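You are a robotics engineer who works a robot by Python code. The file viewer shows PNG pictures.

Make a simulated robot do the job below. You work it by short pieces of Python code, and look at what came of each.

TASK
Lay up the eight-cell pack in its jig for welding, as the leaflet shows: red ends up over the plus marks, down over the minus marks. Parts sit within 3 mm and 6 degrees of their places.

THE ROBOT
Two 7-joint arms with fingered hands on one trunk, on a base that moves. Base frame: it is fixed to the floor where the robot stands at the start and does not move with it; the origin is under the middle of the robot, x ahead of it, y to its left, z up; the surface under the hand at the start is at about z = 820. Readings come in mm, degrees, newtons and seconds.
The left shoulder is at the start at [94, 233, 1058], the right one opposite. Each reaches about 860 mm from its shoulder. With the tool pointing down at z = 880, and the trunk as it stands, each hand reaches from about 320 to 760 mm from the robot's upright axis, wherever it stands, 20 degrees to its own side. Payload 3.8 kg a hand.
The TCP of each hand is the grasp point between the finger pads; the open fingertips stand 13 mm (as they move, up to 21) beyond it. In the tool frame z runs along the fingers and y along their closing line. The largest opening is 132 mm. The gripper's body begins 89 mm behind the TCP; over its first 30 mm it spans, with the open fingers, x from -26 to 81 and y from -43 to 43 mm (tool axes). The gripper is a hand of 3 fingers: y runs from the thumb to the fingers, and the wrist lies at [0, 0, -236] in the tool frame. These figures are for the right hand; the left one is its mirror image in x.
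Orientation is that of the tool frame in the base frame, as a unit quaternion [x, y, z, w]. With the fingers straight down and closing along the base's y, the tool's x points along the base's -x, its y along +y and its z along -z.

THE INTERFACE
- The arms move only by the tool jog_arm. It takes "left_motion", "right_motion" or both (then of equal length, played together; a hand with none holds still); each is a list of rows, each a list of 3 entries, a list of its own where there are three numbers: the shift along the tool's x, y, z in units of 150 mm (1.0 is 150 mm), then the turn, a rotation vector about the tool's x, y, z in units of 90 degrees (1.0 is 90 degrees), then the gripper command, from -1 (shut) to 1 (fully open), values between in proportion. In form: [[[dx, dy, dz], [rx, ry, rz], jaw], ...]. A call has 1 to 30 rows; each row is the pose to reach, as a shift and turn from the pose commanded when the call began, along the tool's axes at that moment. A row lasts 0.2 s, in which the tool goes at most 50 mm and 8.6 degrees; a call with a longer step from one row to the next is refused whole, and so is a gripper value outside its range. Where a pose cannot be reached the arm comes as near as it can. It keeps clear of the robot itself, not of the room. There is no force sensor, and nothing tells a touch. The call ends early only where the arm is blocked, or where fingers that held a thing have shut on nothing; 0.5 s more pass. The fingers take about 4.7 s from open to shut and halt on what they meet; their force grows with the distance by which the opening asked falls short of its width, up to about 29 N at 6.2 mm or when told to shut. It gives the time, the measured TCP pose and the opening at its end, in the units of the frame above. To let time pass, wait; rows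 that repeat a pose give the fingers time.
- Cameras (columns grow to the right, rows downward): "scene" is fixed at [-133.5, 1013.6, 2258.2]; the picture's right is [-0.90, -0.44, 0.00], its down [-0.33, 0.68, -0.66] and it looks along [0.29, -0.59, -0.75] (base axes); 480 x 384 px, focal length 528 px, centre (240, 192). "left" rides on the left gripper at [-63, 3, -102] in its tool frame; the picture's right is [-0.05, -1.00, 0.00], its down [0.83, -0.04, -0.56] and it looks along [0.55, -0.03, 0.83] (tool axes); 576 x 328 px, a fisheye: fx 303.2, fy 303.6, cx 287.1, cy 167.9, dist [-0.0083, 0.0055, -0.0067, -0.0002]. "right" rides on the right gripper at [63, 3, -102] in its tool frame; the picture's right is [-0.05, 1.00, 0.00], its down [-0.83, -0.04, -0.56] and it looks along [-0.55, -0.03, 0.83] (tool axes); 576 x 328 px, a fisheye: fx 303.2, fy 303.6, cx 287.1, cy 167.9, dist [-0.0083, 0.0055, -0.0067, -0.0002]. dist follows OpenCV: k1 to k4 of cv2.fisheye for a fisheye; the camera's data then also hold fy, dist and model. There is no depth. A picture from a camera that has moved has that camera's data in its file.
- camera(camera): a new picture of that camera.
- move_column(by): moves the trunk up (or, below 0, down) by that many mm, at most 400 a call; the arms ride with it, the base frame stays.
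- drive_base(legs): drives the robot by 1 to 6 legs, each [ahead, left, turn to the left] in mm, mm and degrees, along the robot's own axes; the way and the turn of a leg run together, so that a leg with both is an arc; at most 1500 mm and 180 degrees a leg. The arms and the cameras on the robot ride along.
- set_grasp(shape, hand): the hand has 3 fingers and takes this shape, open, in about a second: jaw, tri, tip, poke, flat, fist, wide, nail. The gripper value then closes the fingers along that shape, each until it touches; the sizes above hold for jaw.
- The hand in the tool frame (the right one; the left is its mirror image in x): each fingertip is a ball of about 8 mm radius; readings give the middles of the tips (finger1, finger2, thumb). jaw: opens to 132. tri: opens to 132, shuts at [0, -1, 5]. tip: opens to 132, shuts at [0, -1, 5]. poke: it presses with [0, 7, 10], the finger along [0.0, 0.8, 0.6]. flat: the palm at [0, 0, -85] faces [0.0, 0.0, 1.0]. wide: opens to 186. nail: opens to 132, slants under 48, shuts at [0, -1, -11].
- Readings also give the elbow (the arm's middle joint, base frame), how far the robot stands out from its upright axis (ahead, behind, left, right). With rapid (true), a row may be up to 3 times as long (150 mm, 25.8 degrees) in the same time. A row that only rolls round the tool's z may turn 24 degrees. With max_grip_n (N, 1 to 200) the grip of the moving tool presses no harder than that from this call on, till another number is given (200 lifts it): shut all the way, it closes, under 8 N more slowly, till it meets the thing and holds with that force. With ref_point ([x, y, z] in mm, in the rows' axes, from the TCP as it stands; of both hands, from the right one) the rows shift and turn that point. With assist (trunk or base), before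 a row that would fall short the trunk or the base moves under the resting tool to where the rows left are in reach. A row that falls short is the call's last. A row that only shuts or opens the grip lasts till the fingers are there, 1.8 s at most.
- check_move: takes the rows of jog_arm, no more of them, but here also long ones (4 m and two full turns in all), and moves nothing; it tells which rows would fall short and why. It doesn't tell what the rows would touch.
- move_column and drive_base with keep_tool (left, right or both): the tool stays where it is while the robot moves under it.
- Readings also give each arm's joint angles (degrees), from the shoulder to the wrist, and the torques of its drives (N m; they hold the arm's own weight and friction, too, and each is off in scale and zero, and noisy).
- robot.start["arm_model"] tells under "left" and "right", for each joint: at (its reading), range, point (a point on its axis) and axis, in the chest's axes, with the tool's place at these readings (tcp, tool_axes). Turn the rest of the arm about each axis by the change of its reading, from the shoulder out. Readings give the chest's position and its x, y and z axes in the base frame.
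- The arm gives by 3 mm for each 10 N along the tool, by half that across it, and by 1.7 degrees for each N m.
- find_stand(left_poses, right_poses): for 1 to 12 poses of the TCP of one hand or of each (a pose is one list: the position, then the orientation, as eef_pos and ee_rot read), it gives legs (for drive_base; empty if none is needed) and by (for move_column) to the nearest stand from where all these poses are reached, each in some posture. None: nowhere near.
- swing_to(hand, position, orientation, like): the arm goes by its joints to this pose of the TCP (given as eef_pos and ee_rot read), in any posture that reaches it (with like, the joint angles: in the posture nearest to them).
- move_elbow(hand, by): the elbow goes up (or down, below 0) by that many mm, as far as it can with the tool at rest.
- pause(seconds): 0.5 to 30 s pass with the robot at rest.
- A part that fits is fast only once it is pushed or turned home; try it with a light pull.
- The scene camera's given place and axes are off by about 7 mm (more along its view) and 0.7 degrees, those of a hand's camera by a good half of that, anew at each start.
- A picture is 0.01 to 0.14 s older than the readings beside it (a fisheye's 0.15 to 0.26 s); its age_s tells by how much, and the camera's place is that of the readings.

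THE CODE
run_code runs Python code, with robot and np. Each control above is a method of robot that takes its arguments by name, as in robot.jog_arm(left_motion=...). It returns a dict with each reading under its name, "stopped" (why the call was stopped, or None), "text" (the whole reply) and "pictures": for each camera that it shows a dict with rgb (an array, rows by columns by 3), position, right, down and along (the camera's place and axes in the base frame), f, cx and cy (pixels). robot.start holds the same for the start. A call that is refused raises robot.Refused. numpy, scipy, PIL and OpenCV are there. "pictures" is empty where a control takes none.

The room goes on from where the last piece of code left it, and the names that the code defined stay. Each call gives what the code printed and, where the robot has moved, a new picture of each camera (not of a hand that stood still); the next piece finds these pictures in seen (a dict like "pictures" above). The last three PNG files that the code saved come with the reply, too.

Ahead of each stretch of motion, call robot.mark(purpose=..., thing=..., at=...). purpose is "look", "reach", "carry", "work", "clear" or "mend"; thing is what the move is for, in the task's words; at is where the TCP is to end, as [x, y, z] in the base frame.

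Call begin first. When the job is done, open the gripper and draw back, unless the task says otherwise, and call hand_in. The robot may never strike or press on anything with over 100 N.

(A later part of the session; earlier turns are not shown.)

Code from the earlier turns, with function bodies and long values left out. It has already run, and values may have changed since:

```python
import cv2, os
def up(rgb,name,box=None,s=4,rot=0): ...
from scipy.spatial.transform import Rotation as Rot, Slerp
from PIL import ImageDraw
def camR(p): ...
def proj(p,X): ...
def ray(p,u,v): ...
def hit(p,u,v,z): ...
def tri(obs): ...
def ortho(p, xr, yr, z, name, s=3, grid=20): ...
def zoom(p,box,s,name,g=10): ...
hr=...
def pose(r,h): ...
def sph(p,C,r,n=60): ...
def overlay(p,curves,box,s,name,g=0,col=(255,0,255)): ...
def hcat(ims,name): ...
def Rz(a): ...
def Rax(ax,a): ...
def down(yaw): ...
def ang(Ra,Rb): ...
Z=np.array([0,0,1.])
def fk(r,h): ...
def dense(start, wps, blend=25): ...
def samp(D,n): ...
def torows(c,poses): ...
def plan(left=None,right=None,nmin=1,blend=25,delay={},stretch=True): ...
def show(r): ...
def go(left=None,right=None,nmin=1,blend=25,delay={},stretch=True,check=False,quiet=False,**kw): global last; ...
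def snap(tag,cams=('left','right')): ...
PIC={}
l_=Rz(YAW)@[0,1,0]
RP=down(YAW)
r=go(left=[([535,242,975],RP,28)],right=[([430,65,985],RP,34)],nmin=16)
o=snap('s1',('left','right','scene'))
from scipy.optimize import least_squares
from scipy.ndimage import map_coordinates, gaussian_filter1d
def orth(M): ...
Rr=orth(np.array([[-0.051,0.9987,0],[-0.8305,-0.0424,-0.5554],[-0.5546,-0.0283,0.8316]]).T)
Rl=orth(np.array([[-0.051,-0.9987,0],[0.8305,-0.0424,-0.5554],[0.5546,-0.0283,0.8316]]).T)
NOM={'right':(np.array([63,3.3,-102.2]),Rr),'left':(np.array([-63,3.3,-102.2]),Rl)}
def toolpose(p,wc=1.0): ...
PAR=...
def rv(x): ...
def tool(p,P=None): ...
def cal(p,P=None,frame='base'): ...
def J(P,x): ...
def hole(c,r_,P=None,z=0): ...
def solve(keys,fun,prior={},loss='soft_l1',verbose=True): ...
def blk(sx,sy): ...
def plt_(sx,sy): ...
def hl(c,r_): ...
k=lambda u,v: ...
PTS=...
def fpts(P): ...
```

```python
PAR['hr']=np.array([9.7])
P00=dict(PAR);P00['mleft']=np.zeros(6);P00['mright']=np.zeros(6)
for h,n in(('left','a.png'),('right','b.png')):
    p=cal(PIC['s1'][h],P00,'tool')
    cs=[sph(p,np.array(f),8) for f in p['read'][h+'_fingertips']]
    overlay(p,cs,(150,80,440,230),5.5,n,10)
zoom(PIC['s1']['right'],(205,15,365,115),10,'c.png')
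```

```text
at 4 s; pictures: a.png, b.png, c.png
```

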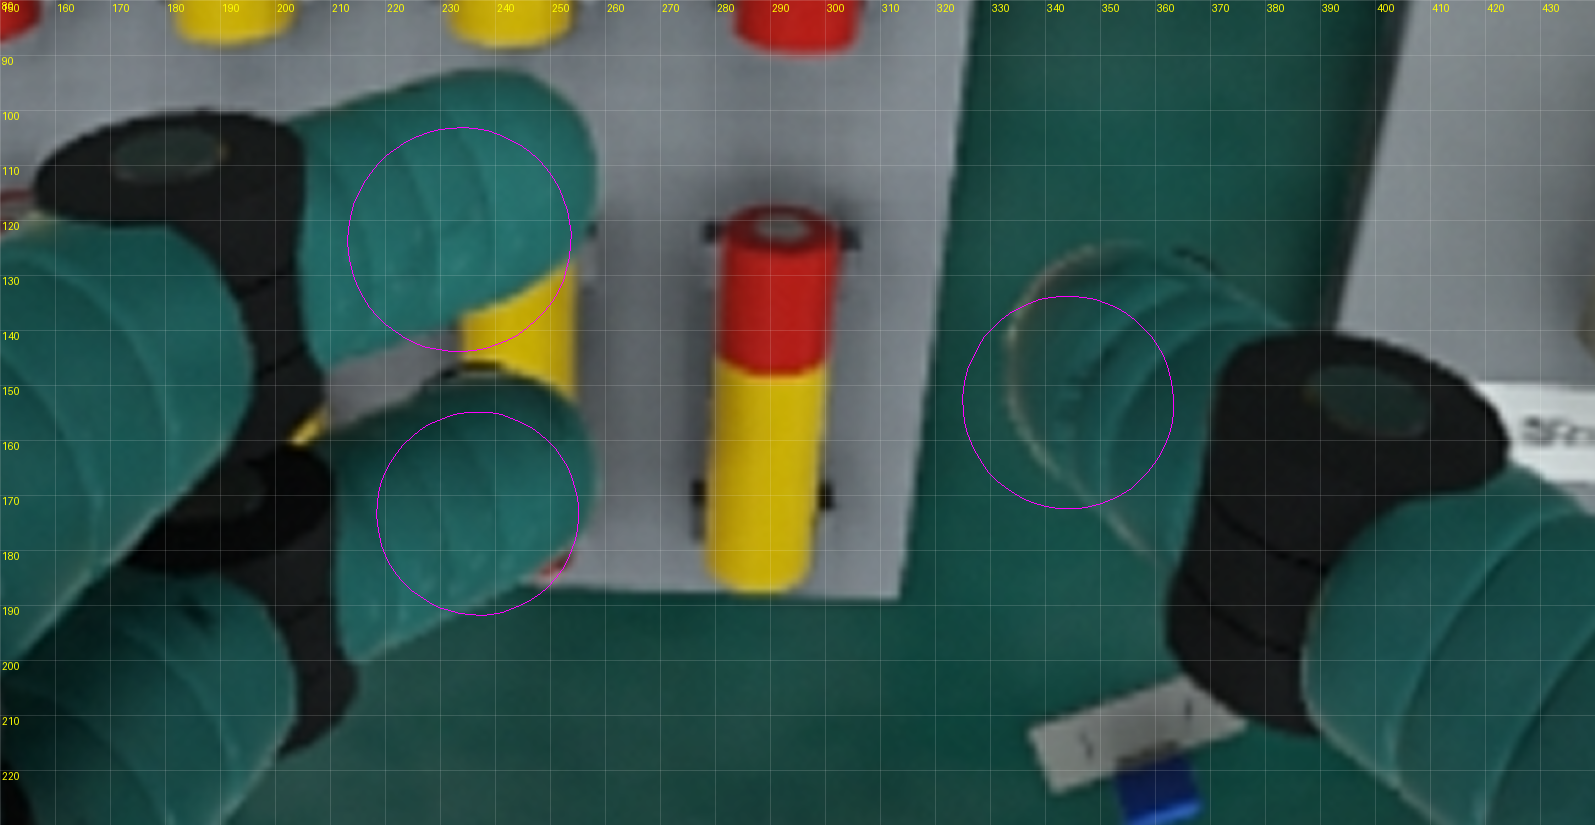

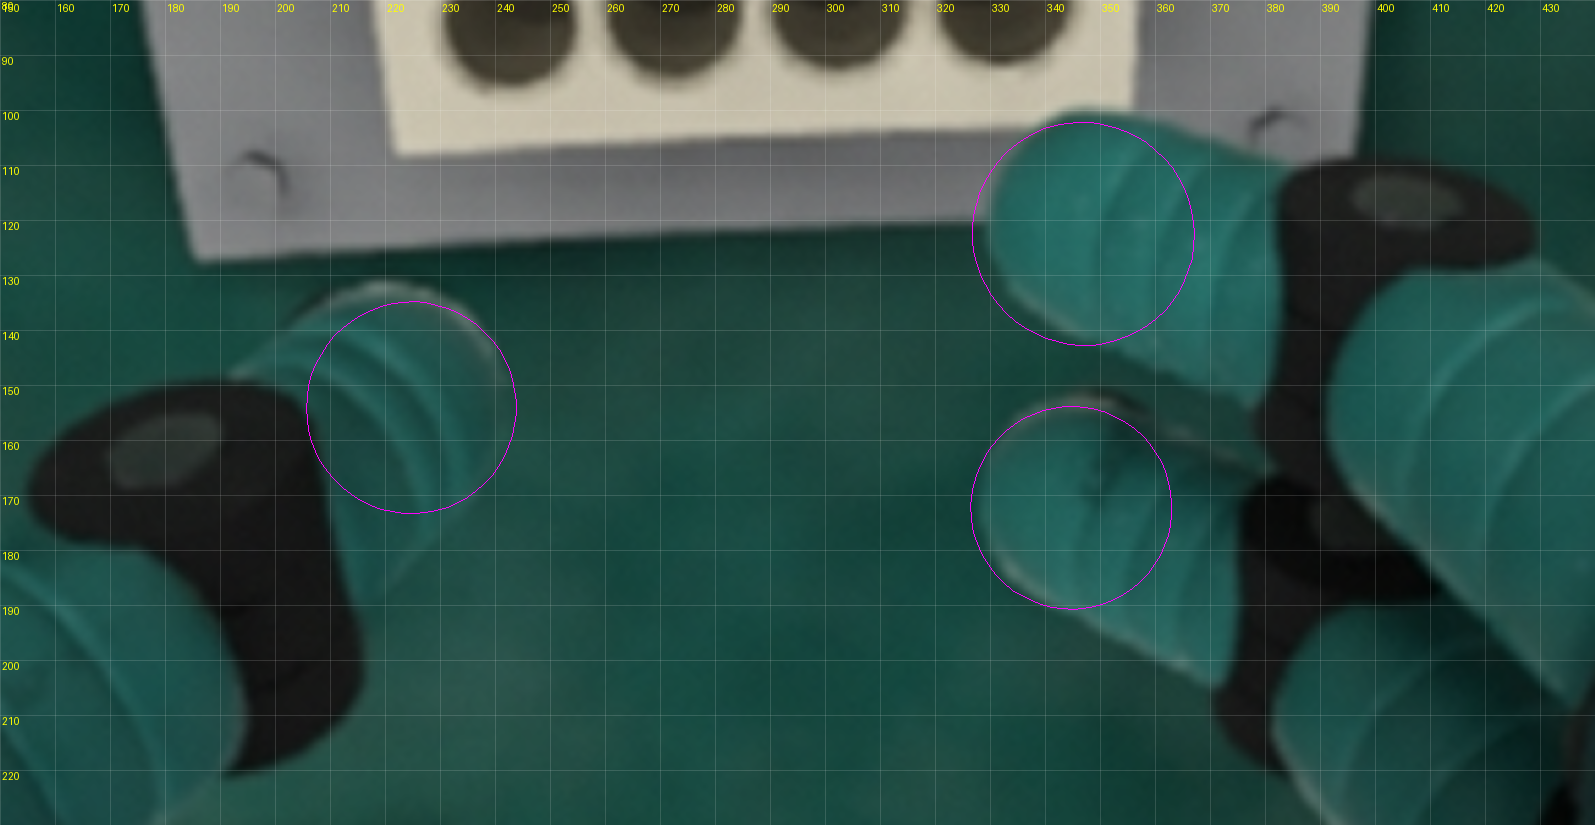

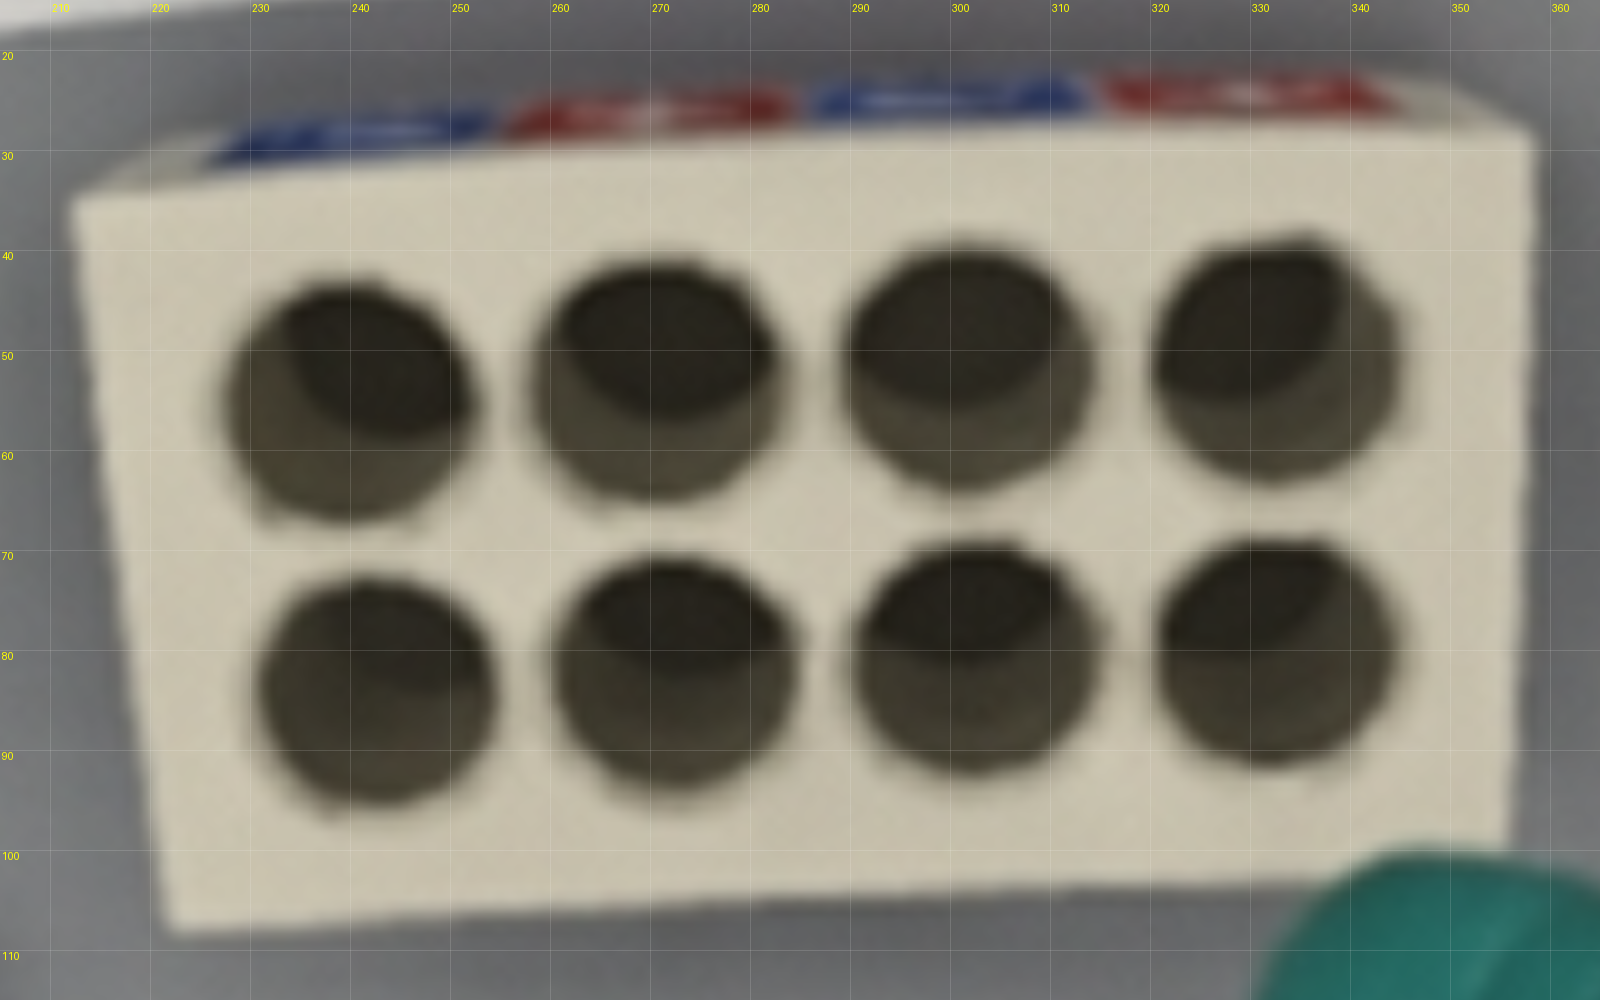

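```python
def hitx(p,u,v,x):
    d=ray(p,u,v); return p['position']+d*(x-p['position'][0])/d[0]
DISC={('s0','right'):[(489.5,124),(519,180.5),(92.3,168.5),(77.5,227)],('s0','left'):[(86.8,117.3),(58,173.7),(492,160),(511.7,216.7)],
('s1','right'):[(405.5,116.5),k(1301,463),(180,162),k(263,595)],('s1','left'):[(180.5,108),k(274,440),(398.7,152.5),k(1315,565)]}
P1=dict(P00);P1['mright']=np.array([-1,0,0,0,0,0.]);P1['mleft']=np.array([4,2.4,0,0,0,0.])
for (t,h),L in DISC.items():
    p=cal(PIC[t][h],P1,'tool');sg=1 if h=='right' else -1
    print(t,h,[hitx(p,*q,sg*x).round(1) for q,x in zip(L,[21.5,22.5,9.5,10.5])],p['read'][h+'_fingertips'])
```

```text
s0 right [array([ 21.5,  73. , -19. ]), array([ 22.5,  60.3, -53.2]), array([  9.5, -75.6, -18.1]), array([ 10.5, -60.8, -51.4])] [[12.1, 74.2, 5.0], [-11.6, 73.6, 4.9], [-0.2, -74.9, 4.2]]
s0 left [array([-21.5,  72.9, -19.9]), array([-22.5,  59.5, -54.3]), array([ -9.5, -78.7, -16.1]), array([-10.5, -63.8, -50.5])] [[-11.9, 74.3, 5.2], [12.2, 74.1, 6.0], [0.0, -75.3, 4.0]]
s1 right [array([ 21.5,  40.9, -13.6]), array([ 22.5,  50.4, -48.2]), array([  9.5, -36.8, -16.9]), array([ 10.5, -54.8, -48.1])] [[11.8, 24.3, 4.9], [-12.1, 24.6, 5.0], [0.1, -25.9, 4.4]]
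s1 left [array([-21.5,  38.7, -13.4]), array([-22.5,  48.8, -48.6]), array([ -9.5, -35.9, -15.3]), array([-10.5, -55.4, -46.7])] [[-11.6, 21.7, 4.5], [12.4, 21.3, 4.9], [-0.5, -23.6, 4.3]]
at 4 s; pictures: none, as the robot has not moved
```

```python
# features: f(P,cam)->(N,3) ordered points along a curve
def chan(p,c):
    I=p['rgb'].astype(float)
    return {'L':I.mean(2),'R':I[...,0],'RB':I[...,0]-I[...,2],'G':I[...,1],'B':I[...,2],'RG':I[...,0]-I[...,1]}[c]
EDG={}
def detect(key,p,f,c,rng=3,thr=6,pol=0,frame='base',sig=0.5,ref=None,mask=None):
    q=cal(p,None,frame);X=f(PAR,q);uv=proj(q,X);tg=np.gradient(uv,axis=0);tg/=np.linalg.norm(tg,axis=1)[:,None]+1e-9
    nn=np.stack([tg[:,1],-tg[:,0]],1)
    if ref is not None:
        c0=proj(q,ref(PAR) if callable(ref) else ref); nn*=np.sign(np.sum(((uv-c0)*nn).sum(1)))   # normal points away from ref
    I=chan(p,c);s=np.arange(-rng-2,rng+2.01,0.25);G=uv[:,None]+s[None,:,None]*nn[:,None]
    pr=map_coordinates(I,[G[...,1],G[...,0]],order=3,mode='nearest');g=gaussian_filter1d(pr,3,axis=1,order=1)*4
    g=np.abs(g) if pol==0 else g*pol
    g2=g.copy();g2[:,np.abs(s)>rng]=-1e9;i=g2.argmax(1);a=np.arange(len(i))
    y0,y1,y2=g[a,i-1],g[a,i],g[a,i+1];off=s[i]+0.25*np.clip(0.5*(y0-y2)/(y0-2*y1+y2-1e-9),-1,1)
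    Hh,W=I.shape;ok=(y1>thr)&(y1>=y0)&(y1>=y2)&(uv[:,0]>3)&(uv[:,0]<W-4)&(uv[:,1]>3)&(uv[:,1]<Hh-4)
    if p['cam']!='scene':
        m=fmask(p);ok&=m[np.clip(uv[:,1].round().astype(int),0,Hh-1),np.clip(uv[:,0].round().astype(int),0,W-1)]==0
    if mask is not None: ok&=mask(X,q)
    if ok.sum()>=2: EDG[key]=dict(p=p,f=f,ok=ok,q=(uv+off[:,None]*nn)[ok],n=nn[ok],frame=frame,sig=sig)
    else: EDG.pop(key,None)
def fingerchain(tip,i,h):
    # approximate joints of a finger from its tip (tool frame)
    x,y,z=tip;sg=1 if i<2 else -1;a=abs(y)
    if i<2: d=(np.interp(a,[8,24,74],[28,40.5,73]),np.interp(a,[8,24,74],[-10.5,-13.6,-19]));m=(np.interp(a,[8,24,74],[44,50,60]),-49)
    else: d=(np.interp(a,[9,25,75],[24,37,76]),np.interp(a,[9,25,75],[-14,-16,-18]));m=(np.interp(a,[9,25,75],[49,55,61]),-48)
    return np.array([[x,y,z],[x,sg*d[0],d[1]],[x,sg*m[0],m[1]],[x,sg*33,-95]]),[8.3,10,11.5,13]
def fballs(r,h):
    B=[]
    for i,tp in enumerate(r[h+'_fingertips']):
        C,rad=fingerchain(tp,i,h)
        for j in range(3):
            for u in np.linspace(0,1,8): B.append((C[j]*(1-u)+C[j+1]*u,rad[j]*(1-u)+rad[j+1]*u))
    return B
def fmask(p):
    if 'fm' in p: return p['fm']
    h=p['cam'];q=cal(p,None,'tool');m=np.zeros(p['rgb'].shape[:2],np.uint8)
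    for C,rr in fballs(p['read'],h): cv2.fillPoly(m,[proj(q,sph(q,C,rr+1.3,24)).round().astype(np.int32)],1)
    o_='left' if h=='right' else 'right';t,R=pose(p['read'],o_);q=cal(p)
    for C,rr in fballs(p['read'],o_):
        C=t+R@C
        if (C-q['position'])@q['along']>10: cv2.fillPoly(m,[proj(q,sph(q,C,rr+2,24)).round().astype(np.int32)],1)
    p['fm']=m;return m
def fedges(P,sel=None):
    cams={};out=[]
    for key,e in EDG.items():
        if sel and not sel(key): continue
        kk=(id(e['p']),e['frame'])
        if kk not in cams:cams[kk]=cal(e['p'],P,e['frame'])
        q=cams[kk];out.append(((proj(q,e['f'](P,q)[e['ok']])-e['q'])*e['n']).sum(1)/e['sig'])
    return np.concatenate(out)
def drawedges(p,box,s,name,sel=None):
    I=zoom(p,box,s,None,0);d=ImageDraw.Draw(I)
    for key,e in EDG.items():
        if e['p'] is not p or (sel and not sel(key)): continue
        q=cal(p,None,e['frame']);uv=(proj(q,e['f'](PAR,q))-box[:2])*s;d.line([tuple(x) for x in uv],fill=(255,0,255))
        for x in (e['q']-box[:2])*s: d.ellipse([x[0]-1,x[1]-1,x[0]+1,x[1]+1],fill=(0,255,255))
    if name:I.save(name)
    return I
TH=np.linspace(0,2*np.pi,16,endpoint=False)
def seg(fa,fb,n=10,m=0.07): 
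    u=np.linspace(m,1-m,n)[:,None];return lambda P,q:fa(P)*(1-u)+fb(P)*u
def holecirc(c,r_): return lambda P,q:hole(c,r_,P,-0.7)+P['hr'][0]*np.stack([np.cos(TH),np.sin(TH),0*TH],1)
# fingertip extremes (inner u, top v)
TIPS={('s1','left'):[(258.6,92.5),(258.7,147.5),(332.8,124)],('s1','right'):[(329.3,99.6),(328,151.6),(242.3,131.2)],
('s0','left'):[(130.5,93.5),(140.8,143.5),(448.3,132.3)],('s0','right'):[(446.3,99.8),(434.5,None),(135.2,141)]}
PAR['tipd']=np.array([2.5,8.3,2.5,0.])
def ftips(P):
    o=[]
    for (t,h),L in TIPS.items():
        q=cal(PIC[t][h],P,'tool')
        for i,(u,v) in enumerate(L):
            tp=np.array(q['read'][h+'_fingertips'][i]);tp[0]=np.round(tp[0]/12)*12;tp[2]=5 if i<2 else 4.3
            C,_=fingerchain(tp,i,h);d=C[1]-C[0];d/=np.linalg.norm(d)
            uv=proj(q,sph(q,tp+d*P['tipd'][0 if t!='s0' else 2]+[0,np.sign(tp[1])*P['tipd'][3]*(t=='s0'),0],P['tipd'][1],120))
            o.append(((uv[:,0].max() if u<287 else uv[:,0].min())-u)/0.6)
            if v:o.append((uv[:,1].min()-v)/0.5)
    return np.array(o)
PRI={'tipd':(np.array([1.5,8.2,1.5,0]),np.array([1,.4,2,1.5]))}
dk=lambda:[k for k in PAR if k.startswith('d_')]
s=solve(['mleft','mright','jig','blk','plate','pitch','tipd']+dk(),lambda P:np.r_[fpts(P),ftips(P)],PRI)
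print(ftips(PAR).round(1),(fpts(PAR)*.4).round(1))
q1,q2=cal(PIC['s1']['left']),cal(PIC['s1']['right'])
for nm,a,b in[('B4',(296,63.5),k(1317,287)),('B3',(242,34),k(1383,343)),('B2',(190,35),k(1445,343)),('F4',(290.5,148),k(1350,87))]:print(nm,tri([(q1,*a),(q2,*b)]))
```

```text
mleft [ 5.19  2.7   3.13 -0.55  0.1   0.63] +- [0.64 0.4  0.88 0.2  0.15 0.1 ]
mright [-2.34 -0.4   1.82 -0.06  0.06  0.12] +- [0.64 0.41 0.94 0.22 0.15 0.11]
jig [426.73  65.74 865.41 -20.26] +- [0.56 0.52 1.11 0.13]
blk [52.44 29.48] +- [0.21 0.16]
plate [ 1.0084e+02  6.5490e+01 -3.4140e+01 -5.1000e+00  4.0000e-02] +- [0.34 0.28 0.51 0.28 0.32]
pitch [22.64] +- [0.1]
tipd [-0.31  7.45 -0.8   1.53] +- [0.68 0.45 0.64 0.59]
d_s0right [-0.03  0.26 -0.14  0.03  0.04 -0.07] +- [0.41 0.44 0.44 0.08 0.08 0.08]
d_s0left [-0.32  0.11 -0.03  0.01  0.04 -0.04] +- [0.45 0.42 0.43 0.07 0.08 0.08]
d_s1left [-0.06  0.31  0.1  -0.02 -0.01  0.11] +- [0.42 0.43 0.42 0.07 0.08 0.09]
d_s1right [ 0.44 -0.95  0.06 -0.02 -0.03 -0.03] +- [0.42 0.45 0.42 0.08 0.08 0.08]
[-0.5 -2.9  1.5 -2.7  2.   1.8 -0.8 -2.2  0.8  0.3  0.1  3.6 -1.   0.7
  0.1 -0.  -2.1  1.3 -0.3 -1.1  0.7  0.2 -0.1] [ 0.8  0.2 -0.4 -0.6 -0.3 -0.2 -0.1 -0.8  0.  -0.8 -0.2 -0.1 -0.3 -0.5
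 -0.   0.4  0.2  0.3  0.1  0.1  0.   0.3  0.1  0.2 -0.   0.3  0.   0.1
  0.3  0.4 -0.   0.5  0.4 -0.4 -0.7 -0.2 -0.4  0.1  0.2 -0.1  0.1  0.3
  0.2  0.1 -0.3  0.8  1.  -1.2  0.3 -0.3 -1.  -0.2  0.6 -0.1 -1.3 -0.3
 -0.6 -0.5  0.2  0.3 -0.1  0.5  0.7  0.5  0.2  0.   0.3 -0.1 -0.1 -0.5
 -0.2 -0.1  0.1 -0.5 -0.2  0.4  0.1  0.7 -0.2  0.2 -0.1  0.4]
B4 (array([531.49833085, 238.34736599, 842.97591294]), [array([ 0.8, -1. ]), array([ 0.7, -0.6])])
B3 (array([567.0201426 , 270.183303  , 843.70547991]), [array([ 0.5, -0.7]), array([ 0.4, -0.4])])
B2 (array([581.29868009, 309.03515619, 841.69113484]), [array([ 0.6, -0.8]), array([ 0.5, -0.3])])
F4 (array([460.04212561, 264.58542412, 842.70822002]), [array([ 1.2, -1.6]), array([ 1.3, -1. ])])
at 4 s; pictures: none, as the robot has not moved
```

```python
PAR['ileft']=np.zeros(3);PAR['iright']=np.zeros(3)
_cal=cal
def cal(p,P=None,frame='base'):
    P=P or PAR;q=_cal(p,P,frame);i=P.get('i'+p['cam'])
    if i is not None: q.update(f=p['f']*(1+i[0]/100),fy=p['fy']*(1+i[0]/100),cx=p['cx']+i[1],cy=p['cy']+i[2])
    return q
PRI['ileft']=PRI['iright']=(np.array([0,-.25,-.25]),np.array([.4,1,1]))
q1=cal(PIC['s1']['left'])
print([hit(q1,*a,z).round(1) for a,z in[((299,7),842),((294.5,90),842),((287,188),842),((292,125.5),842),((313.5,189),824),((140,11),842)]])
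REDNEAR={'B1':1,'B2':0,'B3':0,'B4':1,'F1':0,'F2':1,'F3':1,'F4':0}
b4=(hit(q1,299,7,842)+hit(q1,294.5,90,842))/2;f4=(hit(q1,287,188,842)+hit(q1,292,125.5,842))/2
c0=(b4+f4)/2+l_*63;print(np.linalg.norm(b4-f4))
PAR['tray']=np.array([c0[0],c0[1],833,-20.2]);PAR['tdim']=np.array([42,np.linalg.norm(b4-f4)]);PAR['cell']=np.array([9.1,32.5,10.5]);PAR['tedge']=np.array([88.,90,-9.1])
def T_(P,x): return np.asarray(x,float)@Rz(P['tray'][3]).T+P['tray'][:3]
def cellc(nm,P=None):
    P=P or PAR;return T_(P,[(0.5 if nm[0]=='B' else -0.5)*P['tdim'][1],(2.5-int(nm[1]))*P['tdim'][0],0])
def cyl_side(fc,sg,a0,a1,n=12):
    u=np.linspace(a0,a1,n)[:,None]
    def f(P,q):
        C,A=fc(P);d=q['position']-C;d=d-A*(d@A);D=np.linalg.norm(d);d/=D;r_=P['cell'][0];e=np.cross(A,d)
        return C+u*A+r_*(d*r_/D+sg*e*np.sqrt(1-(r_/D)**2))
    return f
def cyl_arc(fc,fa,t0=-60,t1=60,n=9,dr=0):
    th=np.radians(np.linspace(t0,t1,n))[:,None]
    def f(P,q):
        C,A=fc(P);d=q['position']-C;d=d-A*(d@A);d/=np.linalg.norm(d);e=np.cross(A,d)
        return C+fa(P)*A+(P['cell'][0]+dr)*(d*np.cos(th)+e*np.sin(th))
    return f
def traycell(nm): return lambda P:(cellc(nm,P),Rz(P['tray'][3])[:,0]*(-1 if REDNEAR[nm] else 1))   # axis toward red
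def det_cell(key,p,fc,rng=3,frame='base',ends=(1,1),mask=None,a=(-30,30)):
    ref=lambda P:fc(P)[0]
    for sg in(1,-1): detect(key+(sg,),p,cyl_side(fc,sg,*a,n=14),'RB',rng,8,-1,frame,0.6,ref,mask)
    detect(key+('ry',),p,cyl_arc(fc,lambda P:P['cell'][2]),'G',rng,15,0,frame,0.6,None,mask)
    q=cal(p,None,frame);C,A=fc(PAR)
    for sg,e in zip((1,-1),ends):
        if e and (q['position']-C)@A*sg<PAR['cell'][1]-3: detect(key+('e',sg),p,cyl_arc(fc,lambda P,sg=sg:sg*P['cell'][1]),'RB',rng,10,-1,frame,0.6,ref,mask)
def det_jig(p,rng=2.5,holes=None,plate=True,top=True,mask=None):
    kk=(p['tag'],p['cam']);q=cal(p);loc=(q['position']-PAR['jig'][:3])@Rz(PAR['jig'][3])
    for c in range(1,5):
        for r_ in 'fb':
            if holes is None or f'{c}{r_}' in holes: detect(kk+('h',c,r_),p,holecirc(c,r_),'L',rng,15,1,sig=0.7,ref=lambda P,c=c,r_=r_:hole(c,r_,P),mask=mask)
    cs=[(-1,-1),(-1,1),(1,1),(1,-1)]
    for i in range(4):
        a,b=cs[i],cs[(i+1)%4];nrm=(np.array(a)+b)/2
        if top: detect(kk+('top',i),p,seg(blk(*a),blk(*b),14),'R',rng,6,-1,ref=lambda P:J(P,[0,0,0]),mask=mask)
        ext=nrm@((plt_(*a)(PAR)-PAR['jig'][:3])@Rz(PAR['jig'][3]))[:2]
        if plate and loc[:2]@nrm<ext+5: detect(kk+('pl',i),p,seg(plt_(*a),plt_(*b),16),'R',rng,12,-1,ref=lambda P:J(P,[0,0,-34]),mask=mask)
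def tc(sx,sy): return lambda P:T_(P,[sx*P['tedge'][0],sy*P['tedge'][1],P['tedge'][2]])
def det_tray(p,cells,rng=3):
    kk=(p['tag'],p['cam']);q=cal(p);loc=(q['position']-PAR['tray'][:3])@Rz(PAR['tray'][3])
    for nm in cells: det_cell(kk+('c',nm),p,traycell(nm),rng)
    cs=[(-1,-1),(-1,1),(1,1),(1,-1)]
    for i in range(4):
        a,b=cs[i],cs[(i+1)%4];nrm=(np.array(a)+b)/2
        if loc[:2]@nrm<95: detect(kk+('tr',i),p,seg(tc(*a),tc(*b),16),'B',rng,8,-1,ref=lambda P:T_(P,[0,0,-9]))
c=(hit(q1,313.5,189,824)-PAR['tray'][:3])@Rz(-20.2);print(c);PAR['tedge'][:2]=np.abs(c[:2])
KEYS=['mleft','mright','ileft','iright','jig','blk','plate','pitch','hr','tipd','tray','tdim','cell','tedge']
for it,rng in enumerate([4,2]):
    for t in('s0','s1'):
        for h in('left','right'):
            det_jig(PIC[t][h],min(rng,2.5))
            if t=='s1':det_tray(PIC[t][h],REDNEAR,rng)
    s=solve(KEYS+dk(),lambda P:np.r_[fedges(P),ftips(P)],PRI,verbose=it==1)
print(np.std(fedges(PAR)),ftips(PAR).round(1))
drawedges(PIC['s1']['left'],(100,0,576,200),3.3,'a.png');drawedges(PIC['s1']['right'],(150,0,576,170),3.7,'b.png')
```

```text
[array([572.9, 224. , 842. ]), array([509.6, 246.9, 842. ]), array([416.3, 282.8, 842. ]), array([479.4, 258.3, 842. ]), array([392.7, 260.6, 824. ]), array([617.2, 340.8, 842. ])]
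99.83029735531593
[-97.99595638 -91.01118875  -9.        ]
mleft [ 5.61  2.67  2.63 -0.12  0.17  0.58] +- [0.55 0.39 0.98 0.17 0.2  0.1 ]
mright [-2.21 -0.56  0.97  0.07  0.09  0.25] +- [0.51 0.37 0.96 0.17 0.19 0.11]
ileft [ 0.46  0.3  -0.62] +- [0.29 0.89 0.8 ]
iright [ 0.72 -0.13  0.08] +- [0.26 0.87 0.78]
jig [427.17  66.07 865.1  -20.51] +- [0.42 0.43 0.92 0.12]
blk [52.62 29.57] +- [0.14 0.09]
plate [ 1.0131e+02  6.6450e+01 -3.6670e+01 -5.0400e+00 -8.0000e-02] +- [0.44 0.42 0.54 0.19 0.17]
pitch [22.62] +- [0.07]
hr [9.31] +- [0.04]
tipd [-0.64  7.25 -1.04  1.23] +- [0.71 0.48 0.66 0.57]
tray [519.22 310.8  839.02 -20.56] +- [0.58 0.65 0.97 0.13]
tdim [42.14 96.14] +- [0.15 0.28]
cell [ 8.7  31.92 10.77] +- [0.04 0.12 0.07]
tedge [ 96.58  90.9  -11.92] +- [0.54 0.32 0.74]
d_s0right [-0.05  0.19  0.16  0.06  0.01 -0.02] +- [0.4  0.41 0.42 0.08 0.07 0.07]
d_s0left [-0.29  0.06 -0.08  0.02  0.03 -0.04] +- [0.43 0.4  0.43 0.07 0.08 0.08]
d_s1left [-0.19  0.3   0.02 -0.04 -0.01  0.21] +- [0.42 0.41 0.4  0.07 0.07 0.11]
d_s1right [ 0.62 -0.66 -0.1  -0.    0.   -0.16] +- [0.42 0.38 0.37 0.07 0.07 0.1 ]
0.6069226847961163 [-0.4 -2.7  1.4 -2.3  2.1  2.1 -0.9 -2.3  0.9  0.2  0.1  3.7 -1.1  0.2
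 -0.3 -0.  -2.   1.7 -0.6 -1.9  0.7  0.3  0.5]
at 4 s; pictures: a.png, b.png
```

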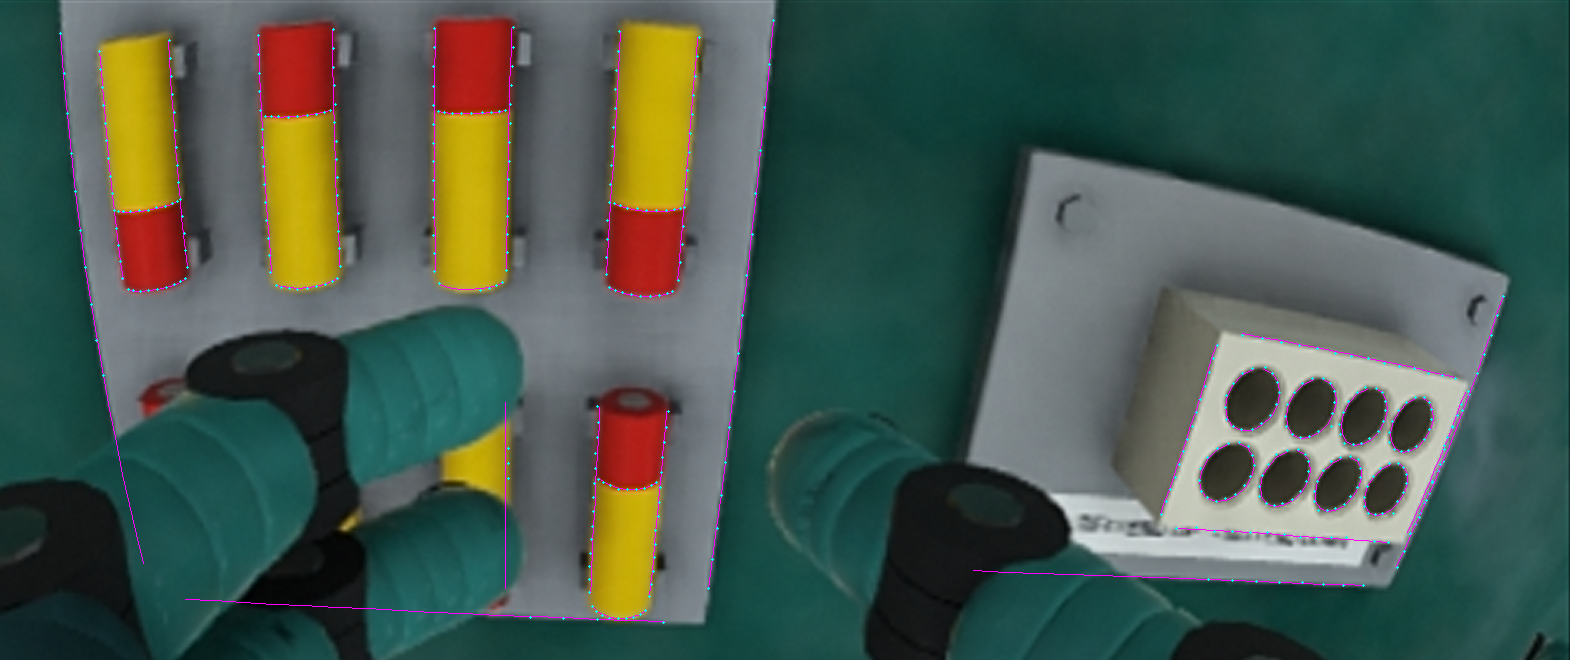

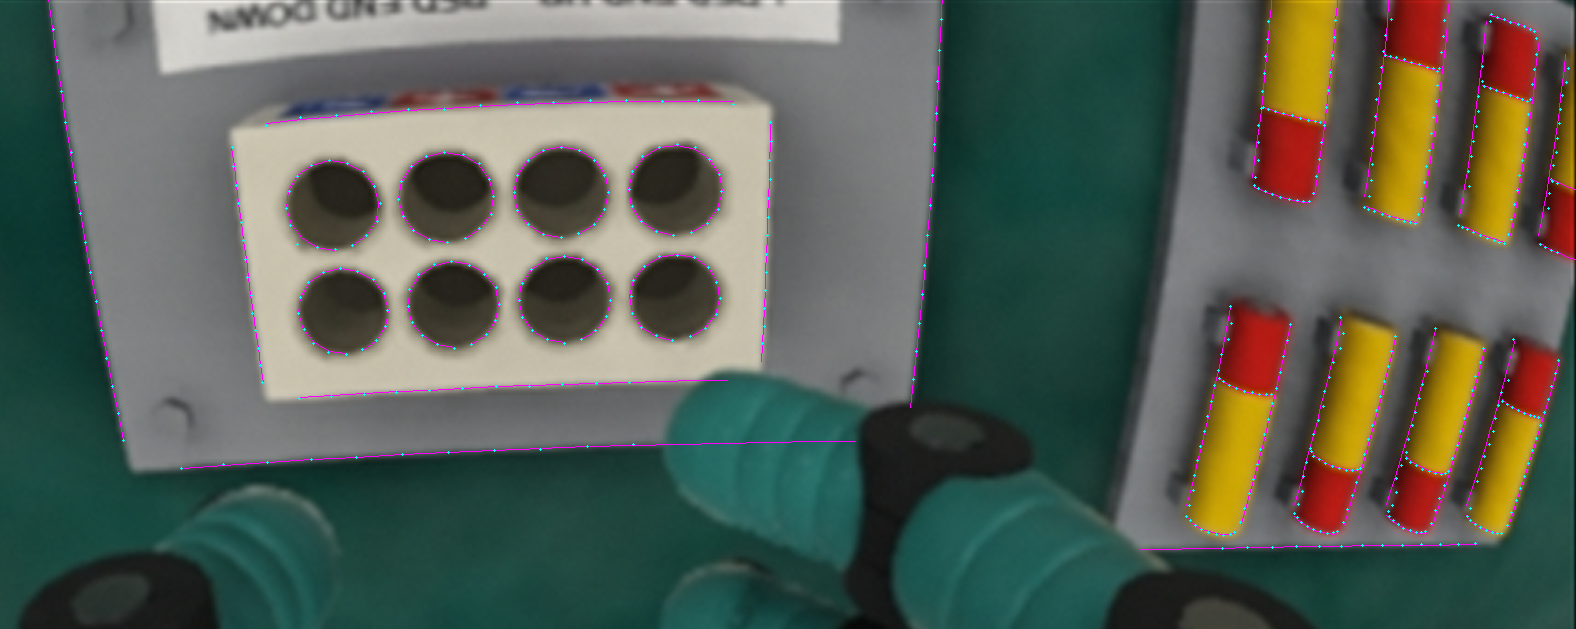

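```python
YAW=-20.5;n_=Rz(YAW)@[1,0,0];l_=Rz(YAW)@[0,1,0];RP=down(YAW)
RLH=Rax(n_,-45)@down(YAW+90);RRH=Rax(n_,45)@down(YAW)
RPK=Rax(n_,4)@RP
g=cellc('B4')+n_*5-l_*1.0
print(g,RPK[:,2])
robot.mark(purpose='reach',thing='first cell',at=[float(g[0]),float(g[1]),842])
r=go(left=[([g[0],g[1],885],RPK,27)],right=[([445,95,988],Rax(n_,28)@RP,24)],nmin=5)
o=snap('s2')
```

```text
[546.36044636 232.04777239 839.02098491] [ 0.02442923  0.06533895 -0.99756405]
left [545.1 231.9 886.5] err [-1.3 -0.1  1.5] [-0.05 -0.08 -0.03] w 26.9 [[-11.4, 22.6, 5.8], [12.5, 22.2, 6.2], [-0.5, -23.6, 4.3]] q [111.7, 70.6, -68.1, 98.3, -85.8, 97.1, -56.9]
right [445.4  94.5 987.9] err [ 0.4 -0.5 -0.1] [-0.1   0.12  0.1 ] w 23.5 [[11.8, 20.1, 4.7], [-12.6, 19.9, 5.0], [-0.1, -21.7, 4.2]] q [127.1, 45.6, -64.1, 108.6, 95.9, -74.9, 24.9]
t 6.0 stopped None chest [46.9, 0.0, 1045.7]
at 6 s; pictures: scene, right, left
```

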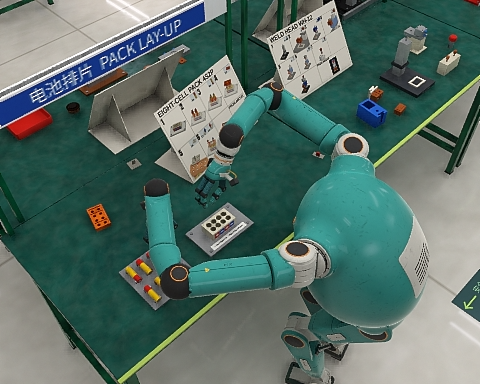

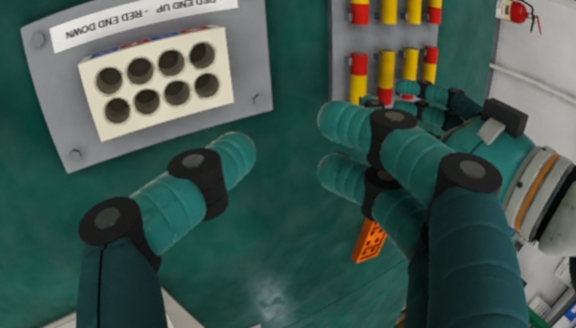

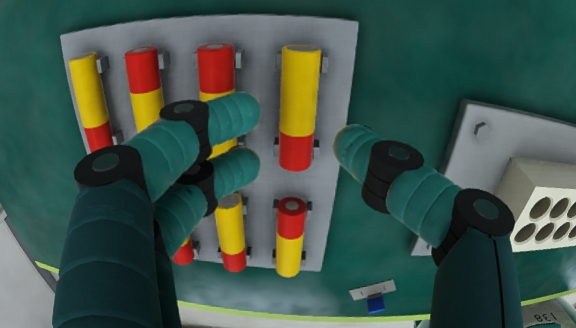

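```python
def addview(t,h): PAR.setdefault('d_'+t+h,np.zeros(6))
for h in('left','right'): addview('s2',h)
for it,rng in enumerate([4,2]):
    for h in('left','right'):
        det_jig(PIC['s2'][h],rng);det_tray(PIC['s2'][h],REDNEAR,rng)
    s=solve(KEYS+dk(),lambda P:np.r_[fedges(P),ftips(P)],PRI,verbose=it==1)
print(np.std(fedges(PAR)),ftips(PAR).round(1))
drawedges(PIC['s2']['left'],(50,0,576,300),3,'a.png');drawedges(PIC['s2']['right'],(0,0,500,190),3.2,'b.png')
t,R=tool(PIC['s2']['left']);print((cellc('B4')-t)@R,cellc('B4'))
```

```text
mleft [ 6.46  2.74  5.26 -0.27  0.25  0.61] +- [0.44 0.27 0.84 0.13 0.17 0.08]
mright [-2.89 -0.52  3.07 -0.23  0.2   0.18] +- [0.44 0.28 0.83 0.16 0.17 0.09]
ileft [ 0.06  0.29 -0.48] +- [0.17 0.8  0.65]
iright [0.45 0.59 1.13] +- [0.2  0.85 0.78]
jig [427.09  65.6  864.47 -20.37] +- [0.33 0.34 0.74 0.1 ]
blk [52.47 29.51] +- [0.12 0.07]
plate [100.3   65.42 -35.02  -4.95  -0.13] +- [0.31 0.26 0.34 0.12 0.14]
pitch [22.58] +- [0.06]
hr [9.29] +- [0.03]
tipd [-0.86  7.37 -1.23  0.38] +- [0.66 0.45 0.65 0.5 ]
tray [518.01 310.08 838.13 -20.31] +- [0.43 0.45 0.77 0.1 ]
tdim [42.   96.05] +- [0.11 0.23]
cell [ 8.76 31.86 10.72] +- [0.03 0.1  0.05]
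tedge [ 96.1   90.4  -11.01] +- [0.35 0.24 0.27]
d_s0right [-0.24 -0.    0.07  0.07  0.03 -0.01] +- [0.4  0.39 0.4  0.07 0.07 0.07]
d_s0left [-0.03 -0.02 -0.07  0.    0.01 -0.01] +- [0.39 0.39 0.42 0.06 0.07 0.07]
d_s1left [-0.57 -0.1   0.17 -0.02 -0.03  0.38] +- [0.34 0.31 0.36 0.06 0.07 0.07]
d_s1right [ 0.15 -0.8   0.04  0.01  0.03 -0.09] +- [0.32 0.34 0.31 0.06 0.07 0.06]
d_s2left [-0.04  0.29 -0.99 -0.01  0.05 -0.05] +- [0.34 0.31 0.36 0.06 0.07 0.07]
d_s2right [ 0.91  0.51  0.54 -0.03 -0.04 -0.05] +- [0.4  0.35 0.32 0.06 0.07 0.06]
0.6552957419130098 [-0.3 -3.8  1.5 -1.5  2.2  2.1 -1.1 -3.2  0.7  0.7  0.   3.5 -2.  -0.5
 -0.7  0.8 -1.9  1.7 -0.6 -2.1  0.3  0.7  0.2]
[ 4.50710247 -3.31476101 46.24137701] [541.18555051 234.33366744 838.13103024]
at 6 s; pictures: a.png, b.png
```

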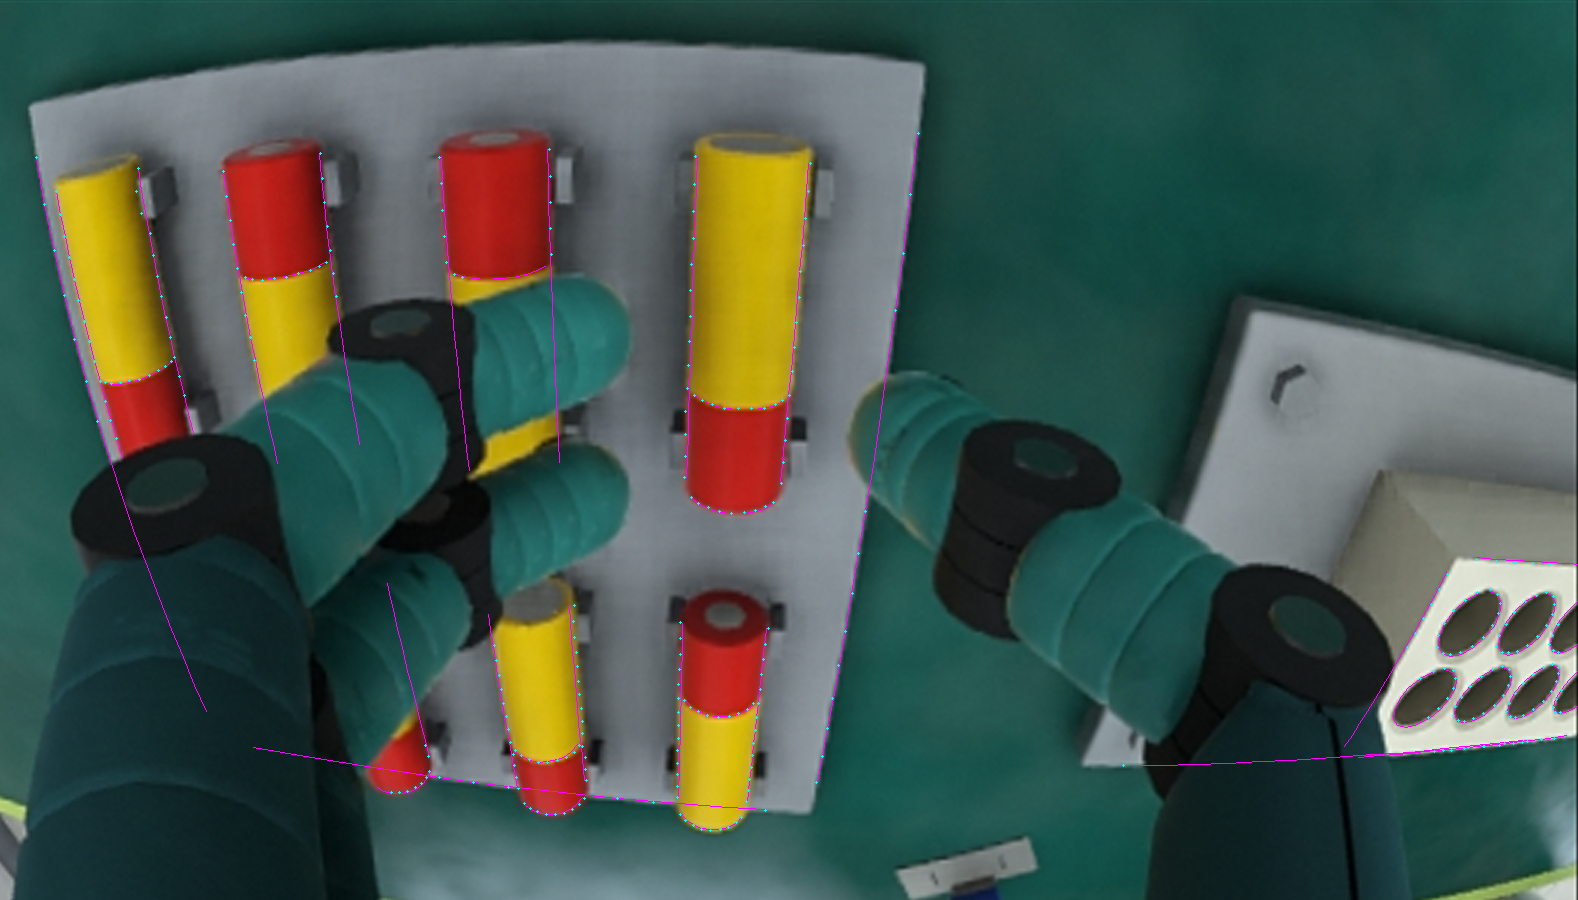

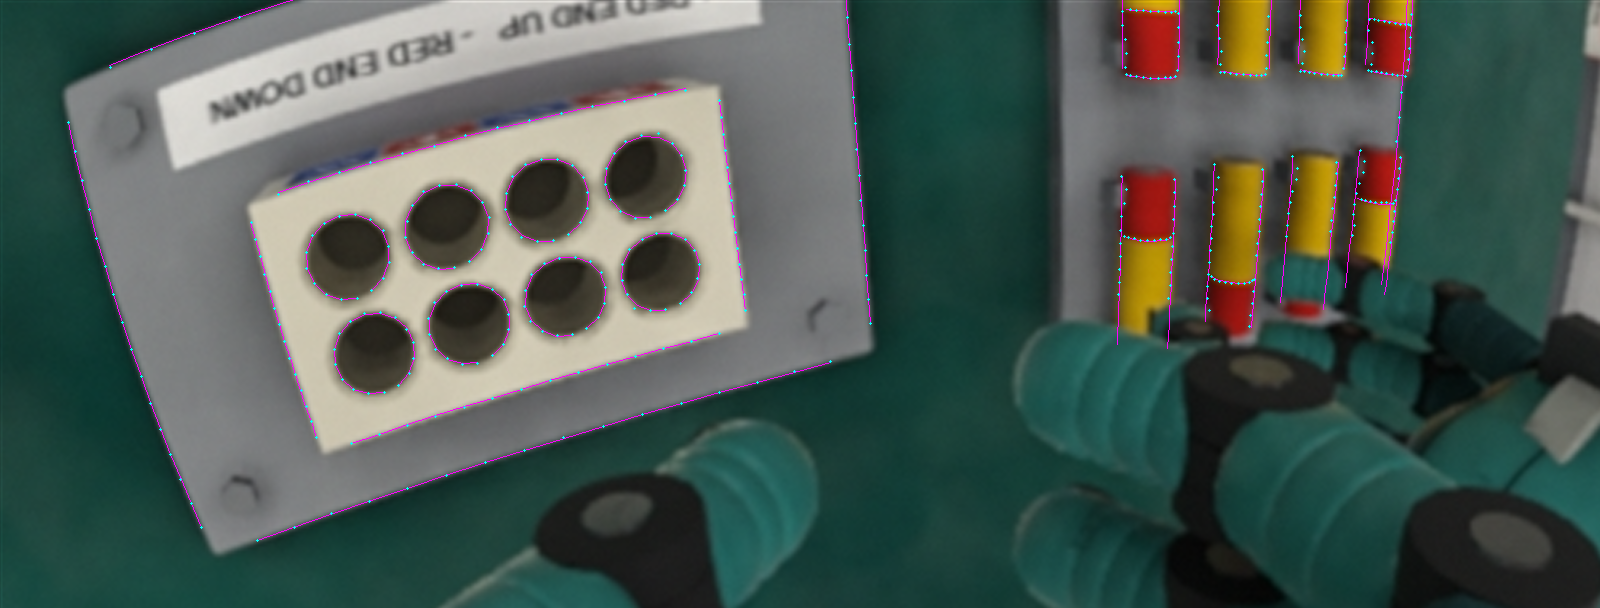

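```python
YAW=-20.35;n_=Rz(YAW)@[1,0,0];l_=Rz(YAW)@[0,1,0];RP=down(YAW)
RLH=Rax(n_,-45)@down(YAW+90);RRH=Rax(n_,45)@down(YAW);RPK=Rax(n_,4)@RP
def pickpos(nm,side=0.7):
    g=cellc(nm)+n_*5.5-l_*side;g[2]=843.0;return g
g=pickpos('B4')
r=go(left=[(g+Z*22,RPK,24.5),(g,RPK,24.5,15)],blend=10)
o=snap('s3')
p=o['left'];addview('s3','left');det_tray(p,REDNEAR,3);det_jig(p,3)
s=solve(['d_s3left'],lambda P:fedges(P,lambda k:k[:2]==('s3','left')))
t,R=tool(p);print((cellc('B4')-t)@R)
drawedges(p,(100,0,476,280),4,'a.png');zoom(o['right'],(320,20,480,130),9,'b.png',0)
```

```text
left [546.4 231.9 843.8] err [0.3 0.1 0.8] [0.09 0.11 0.19] w 24.9 [[-12.2, 20.1, 4.5], [11.5, 19.6, 4.5], [0.1, -21.1, 4.4]] q [107.5, 69.6, -69.3, 98.9, -89.0, 93.0, -56.1]
right [445.4  94.3 988. ] err [ 0.4 -0.7  0. ] [-0.12  0.01  0.07] w 23.5 [[11.8, 20.1, 4.7], [-12.6, 19.9, 5.0], [-0.1, -21.7, 4.2]] q [127.1, 45.6, -64.1, 108.5, 95.9, -75.0, 24.9]
t 7.2 stopped None chest [46.7, 0.0, 1045.8]
d_s3left [ 0.58  0.24  0.75  0.06  0.19 -0.37] +- [0.07 0.05 0.06 0.03 0.05 0.03]
[ 6.34343937 -0.22930933  6.1185121 ]
at 7 s; pictures: scene, left, a.png, b.png
```

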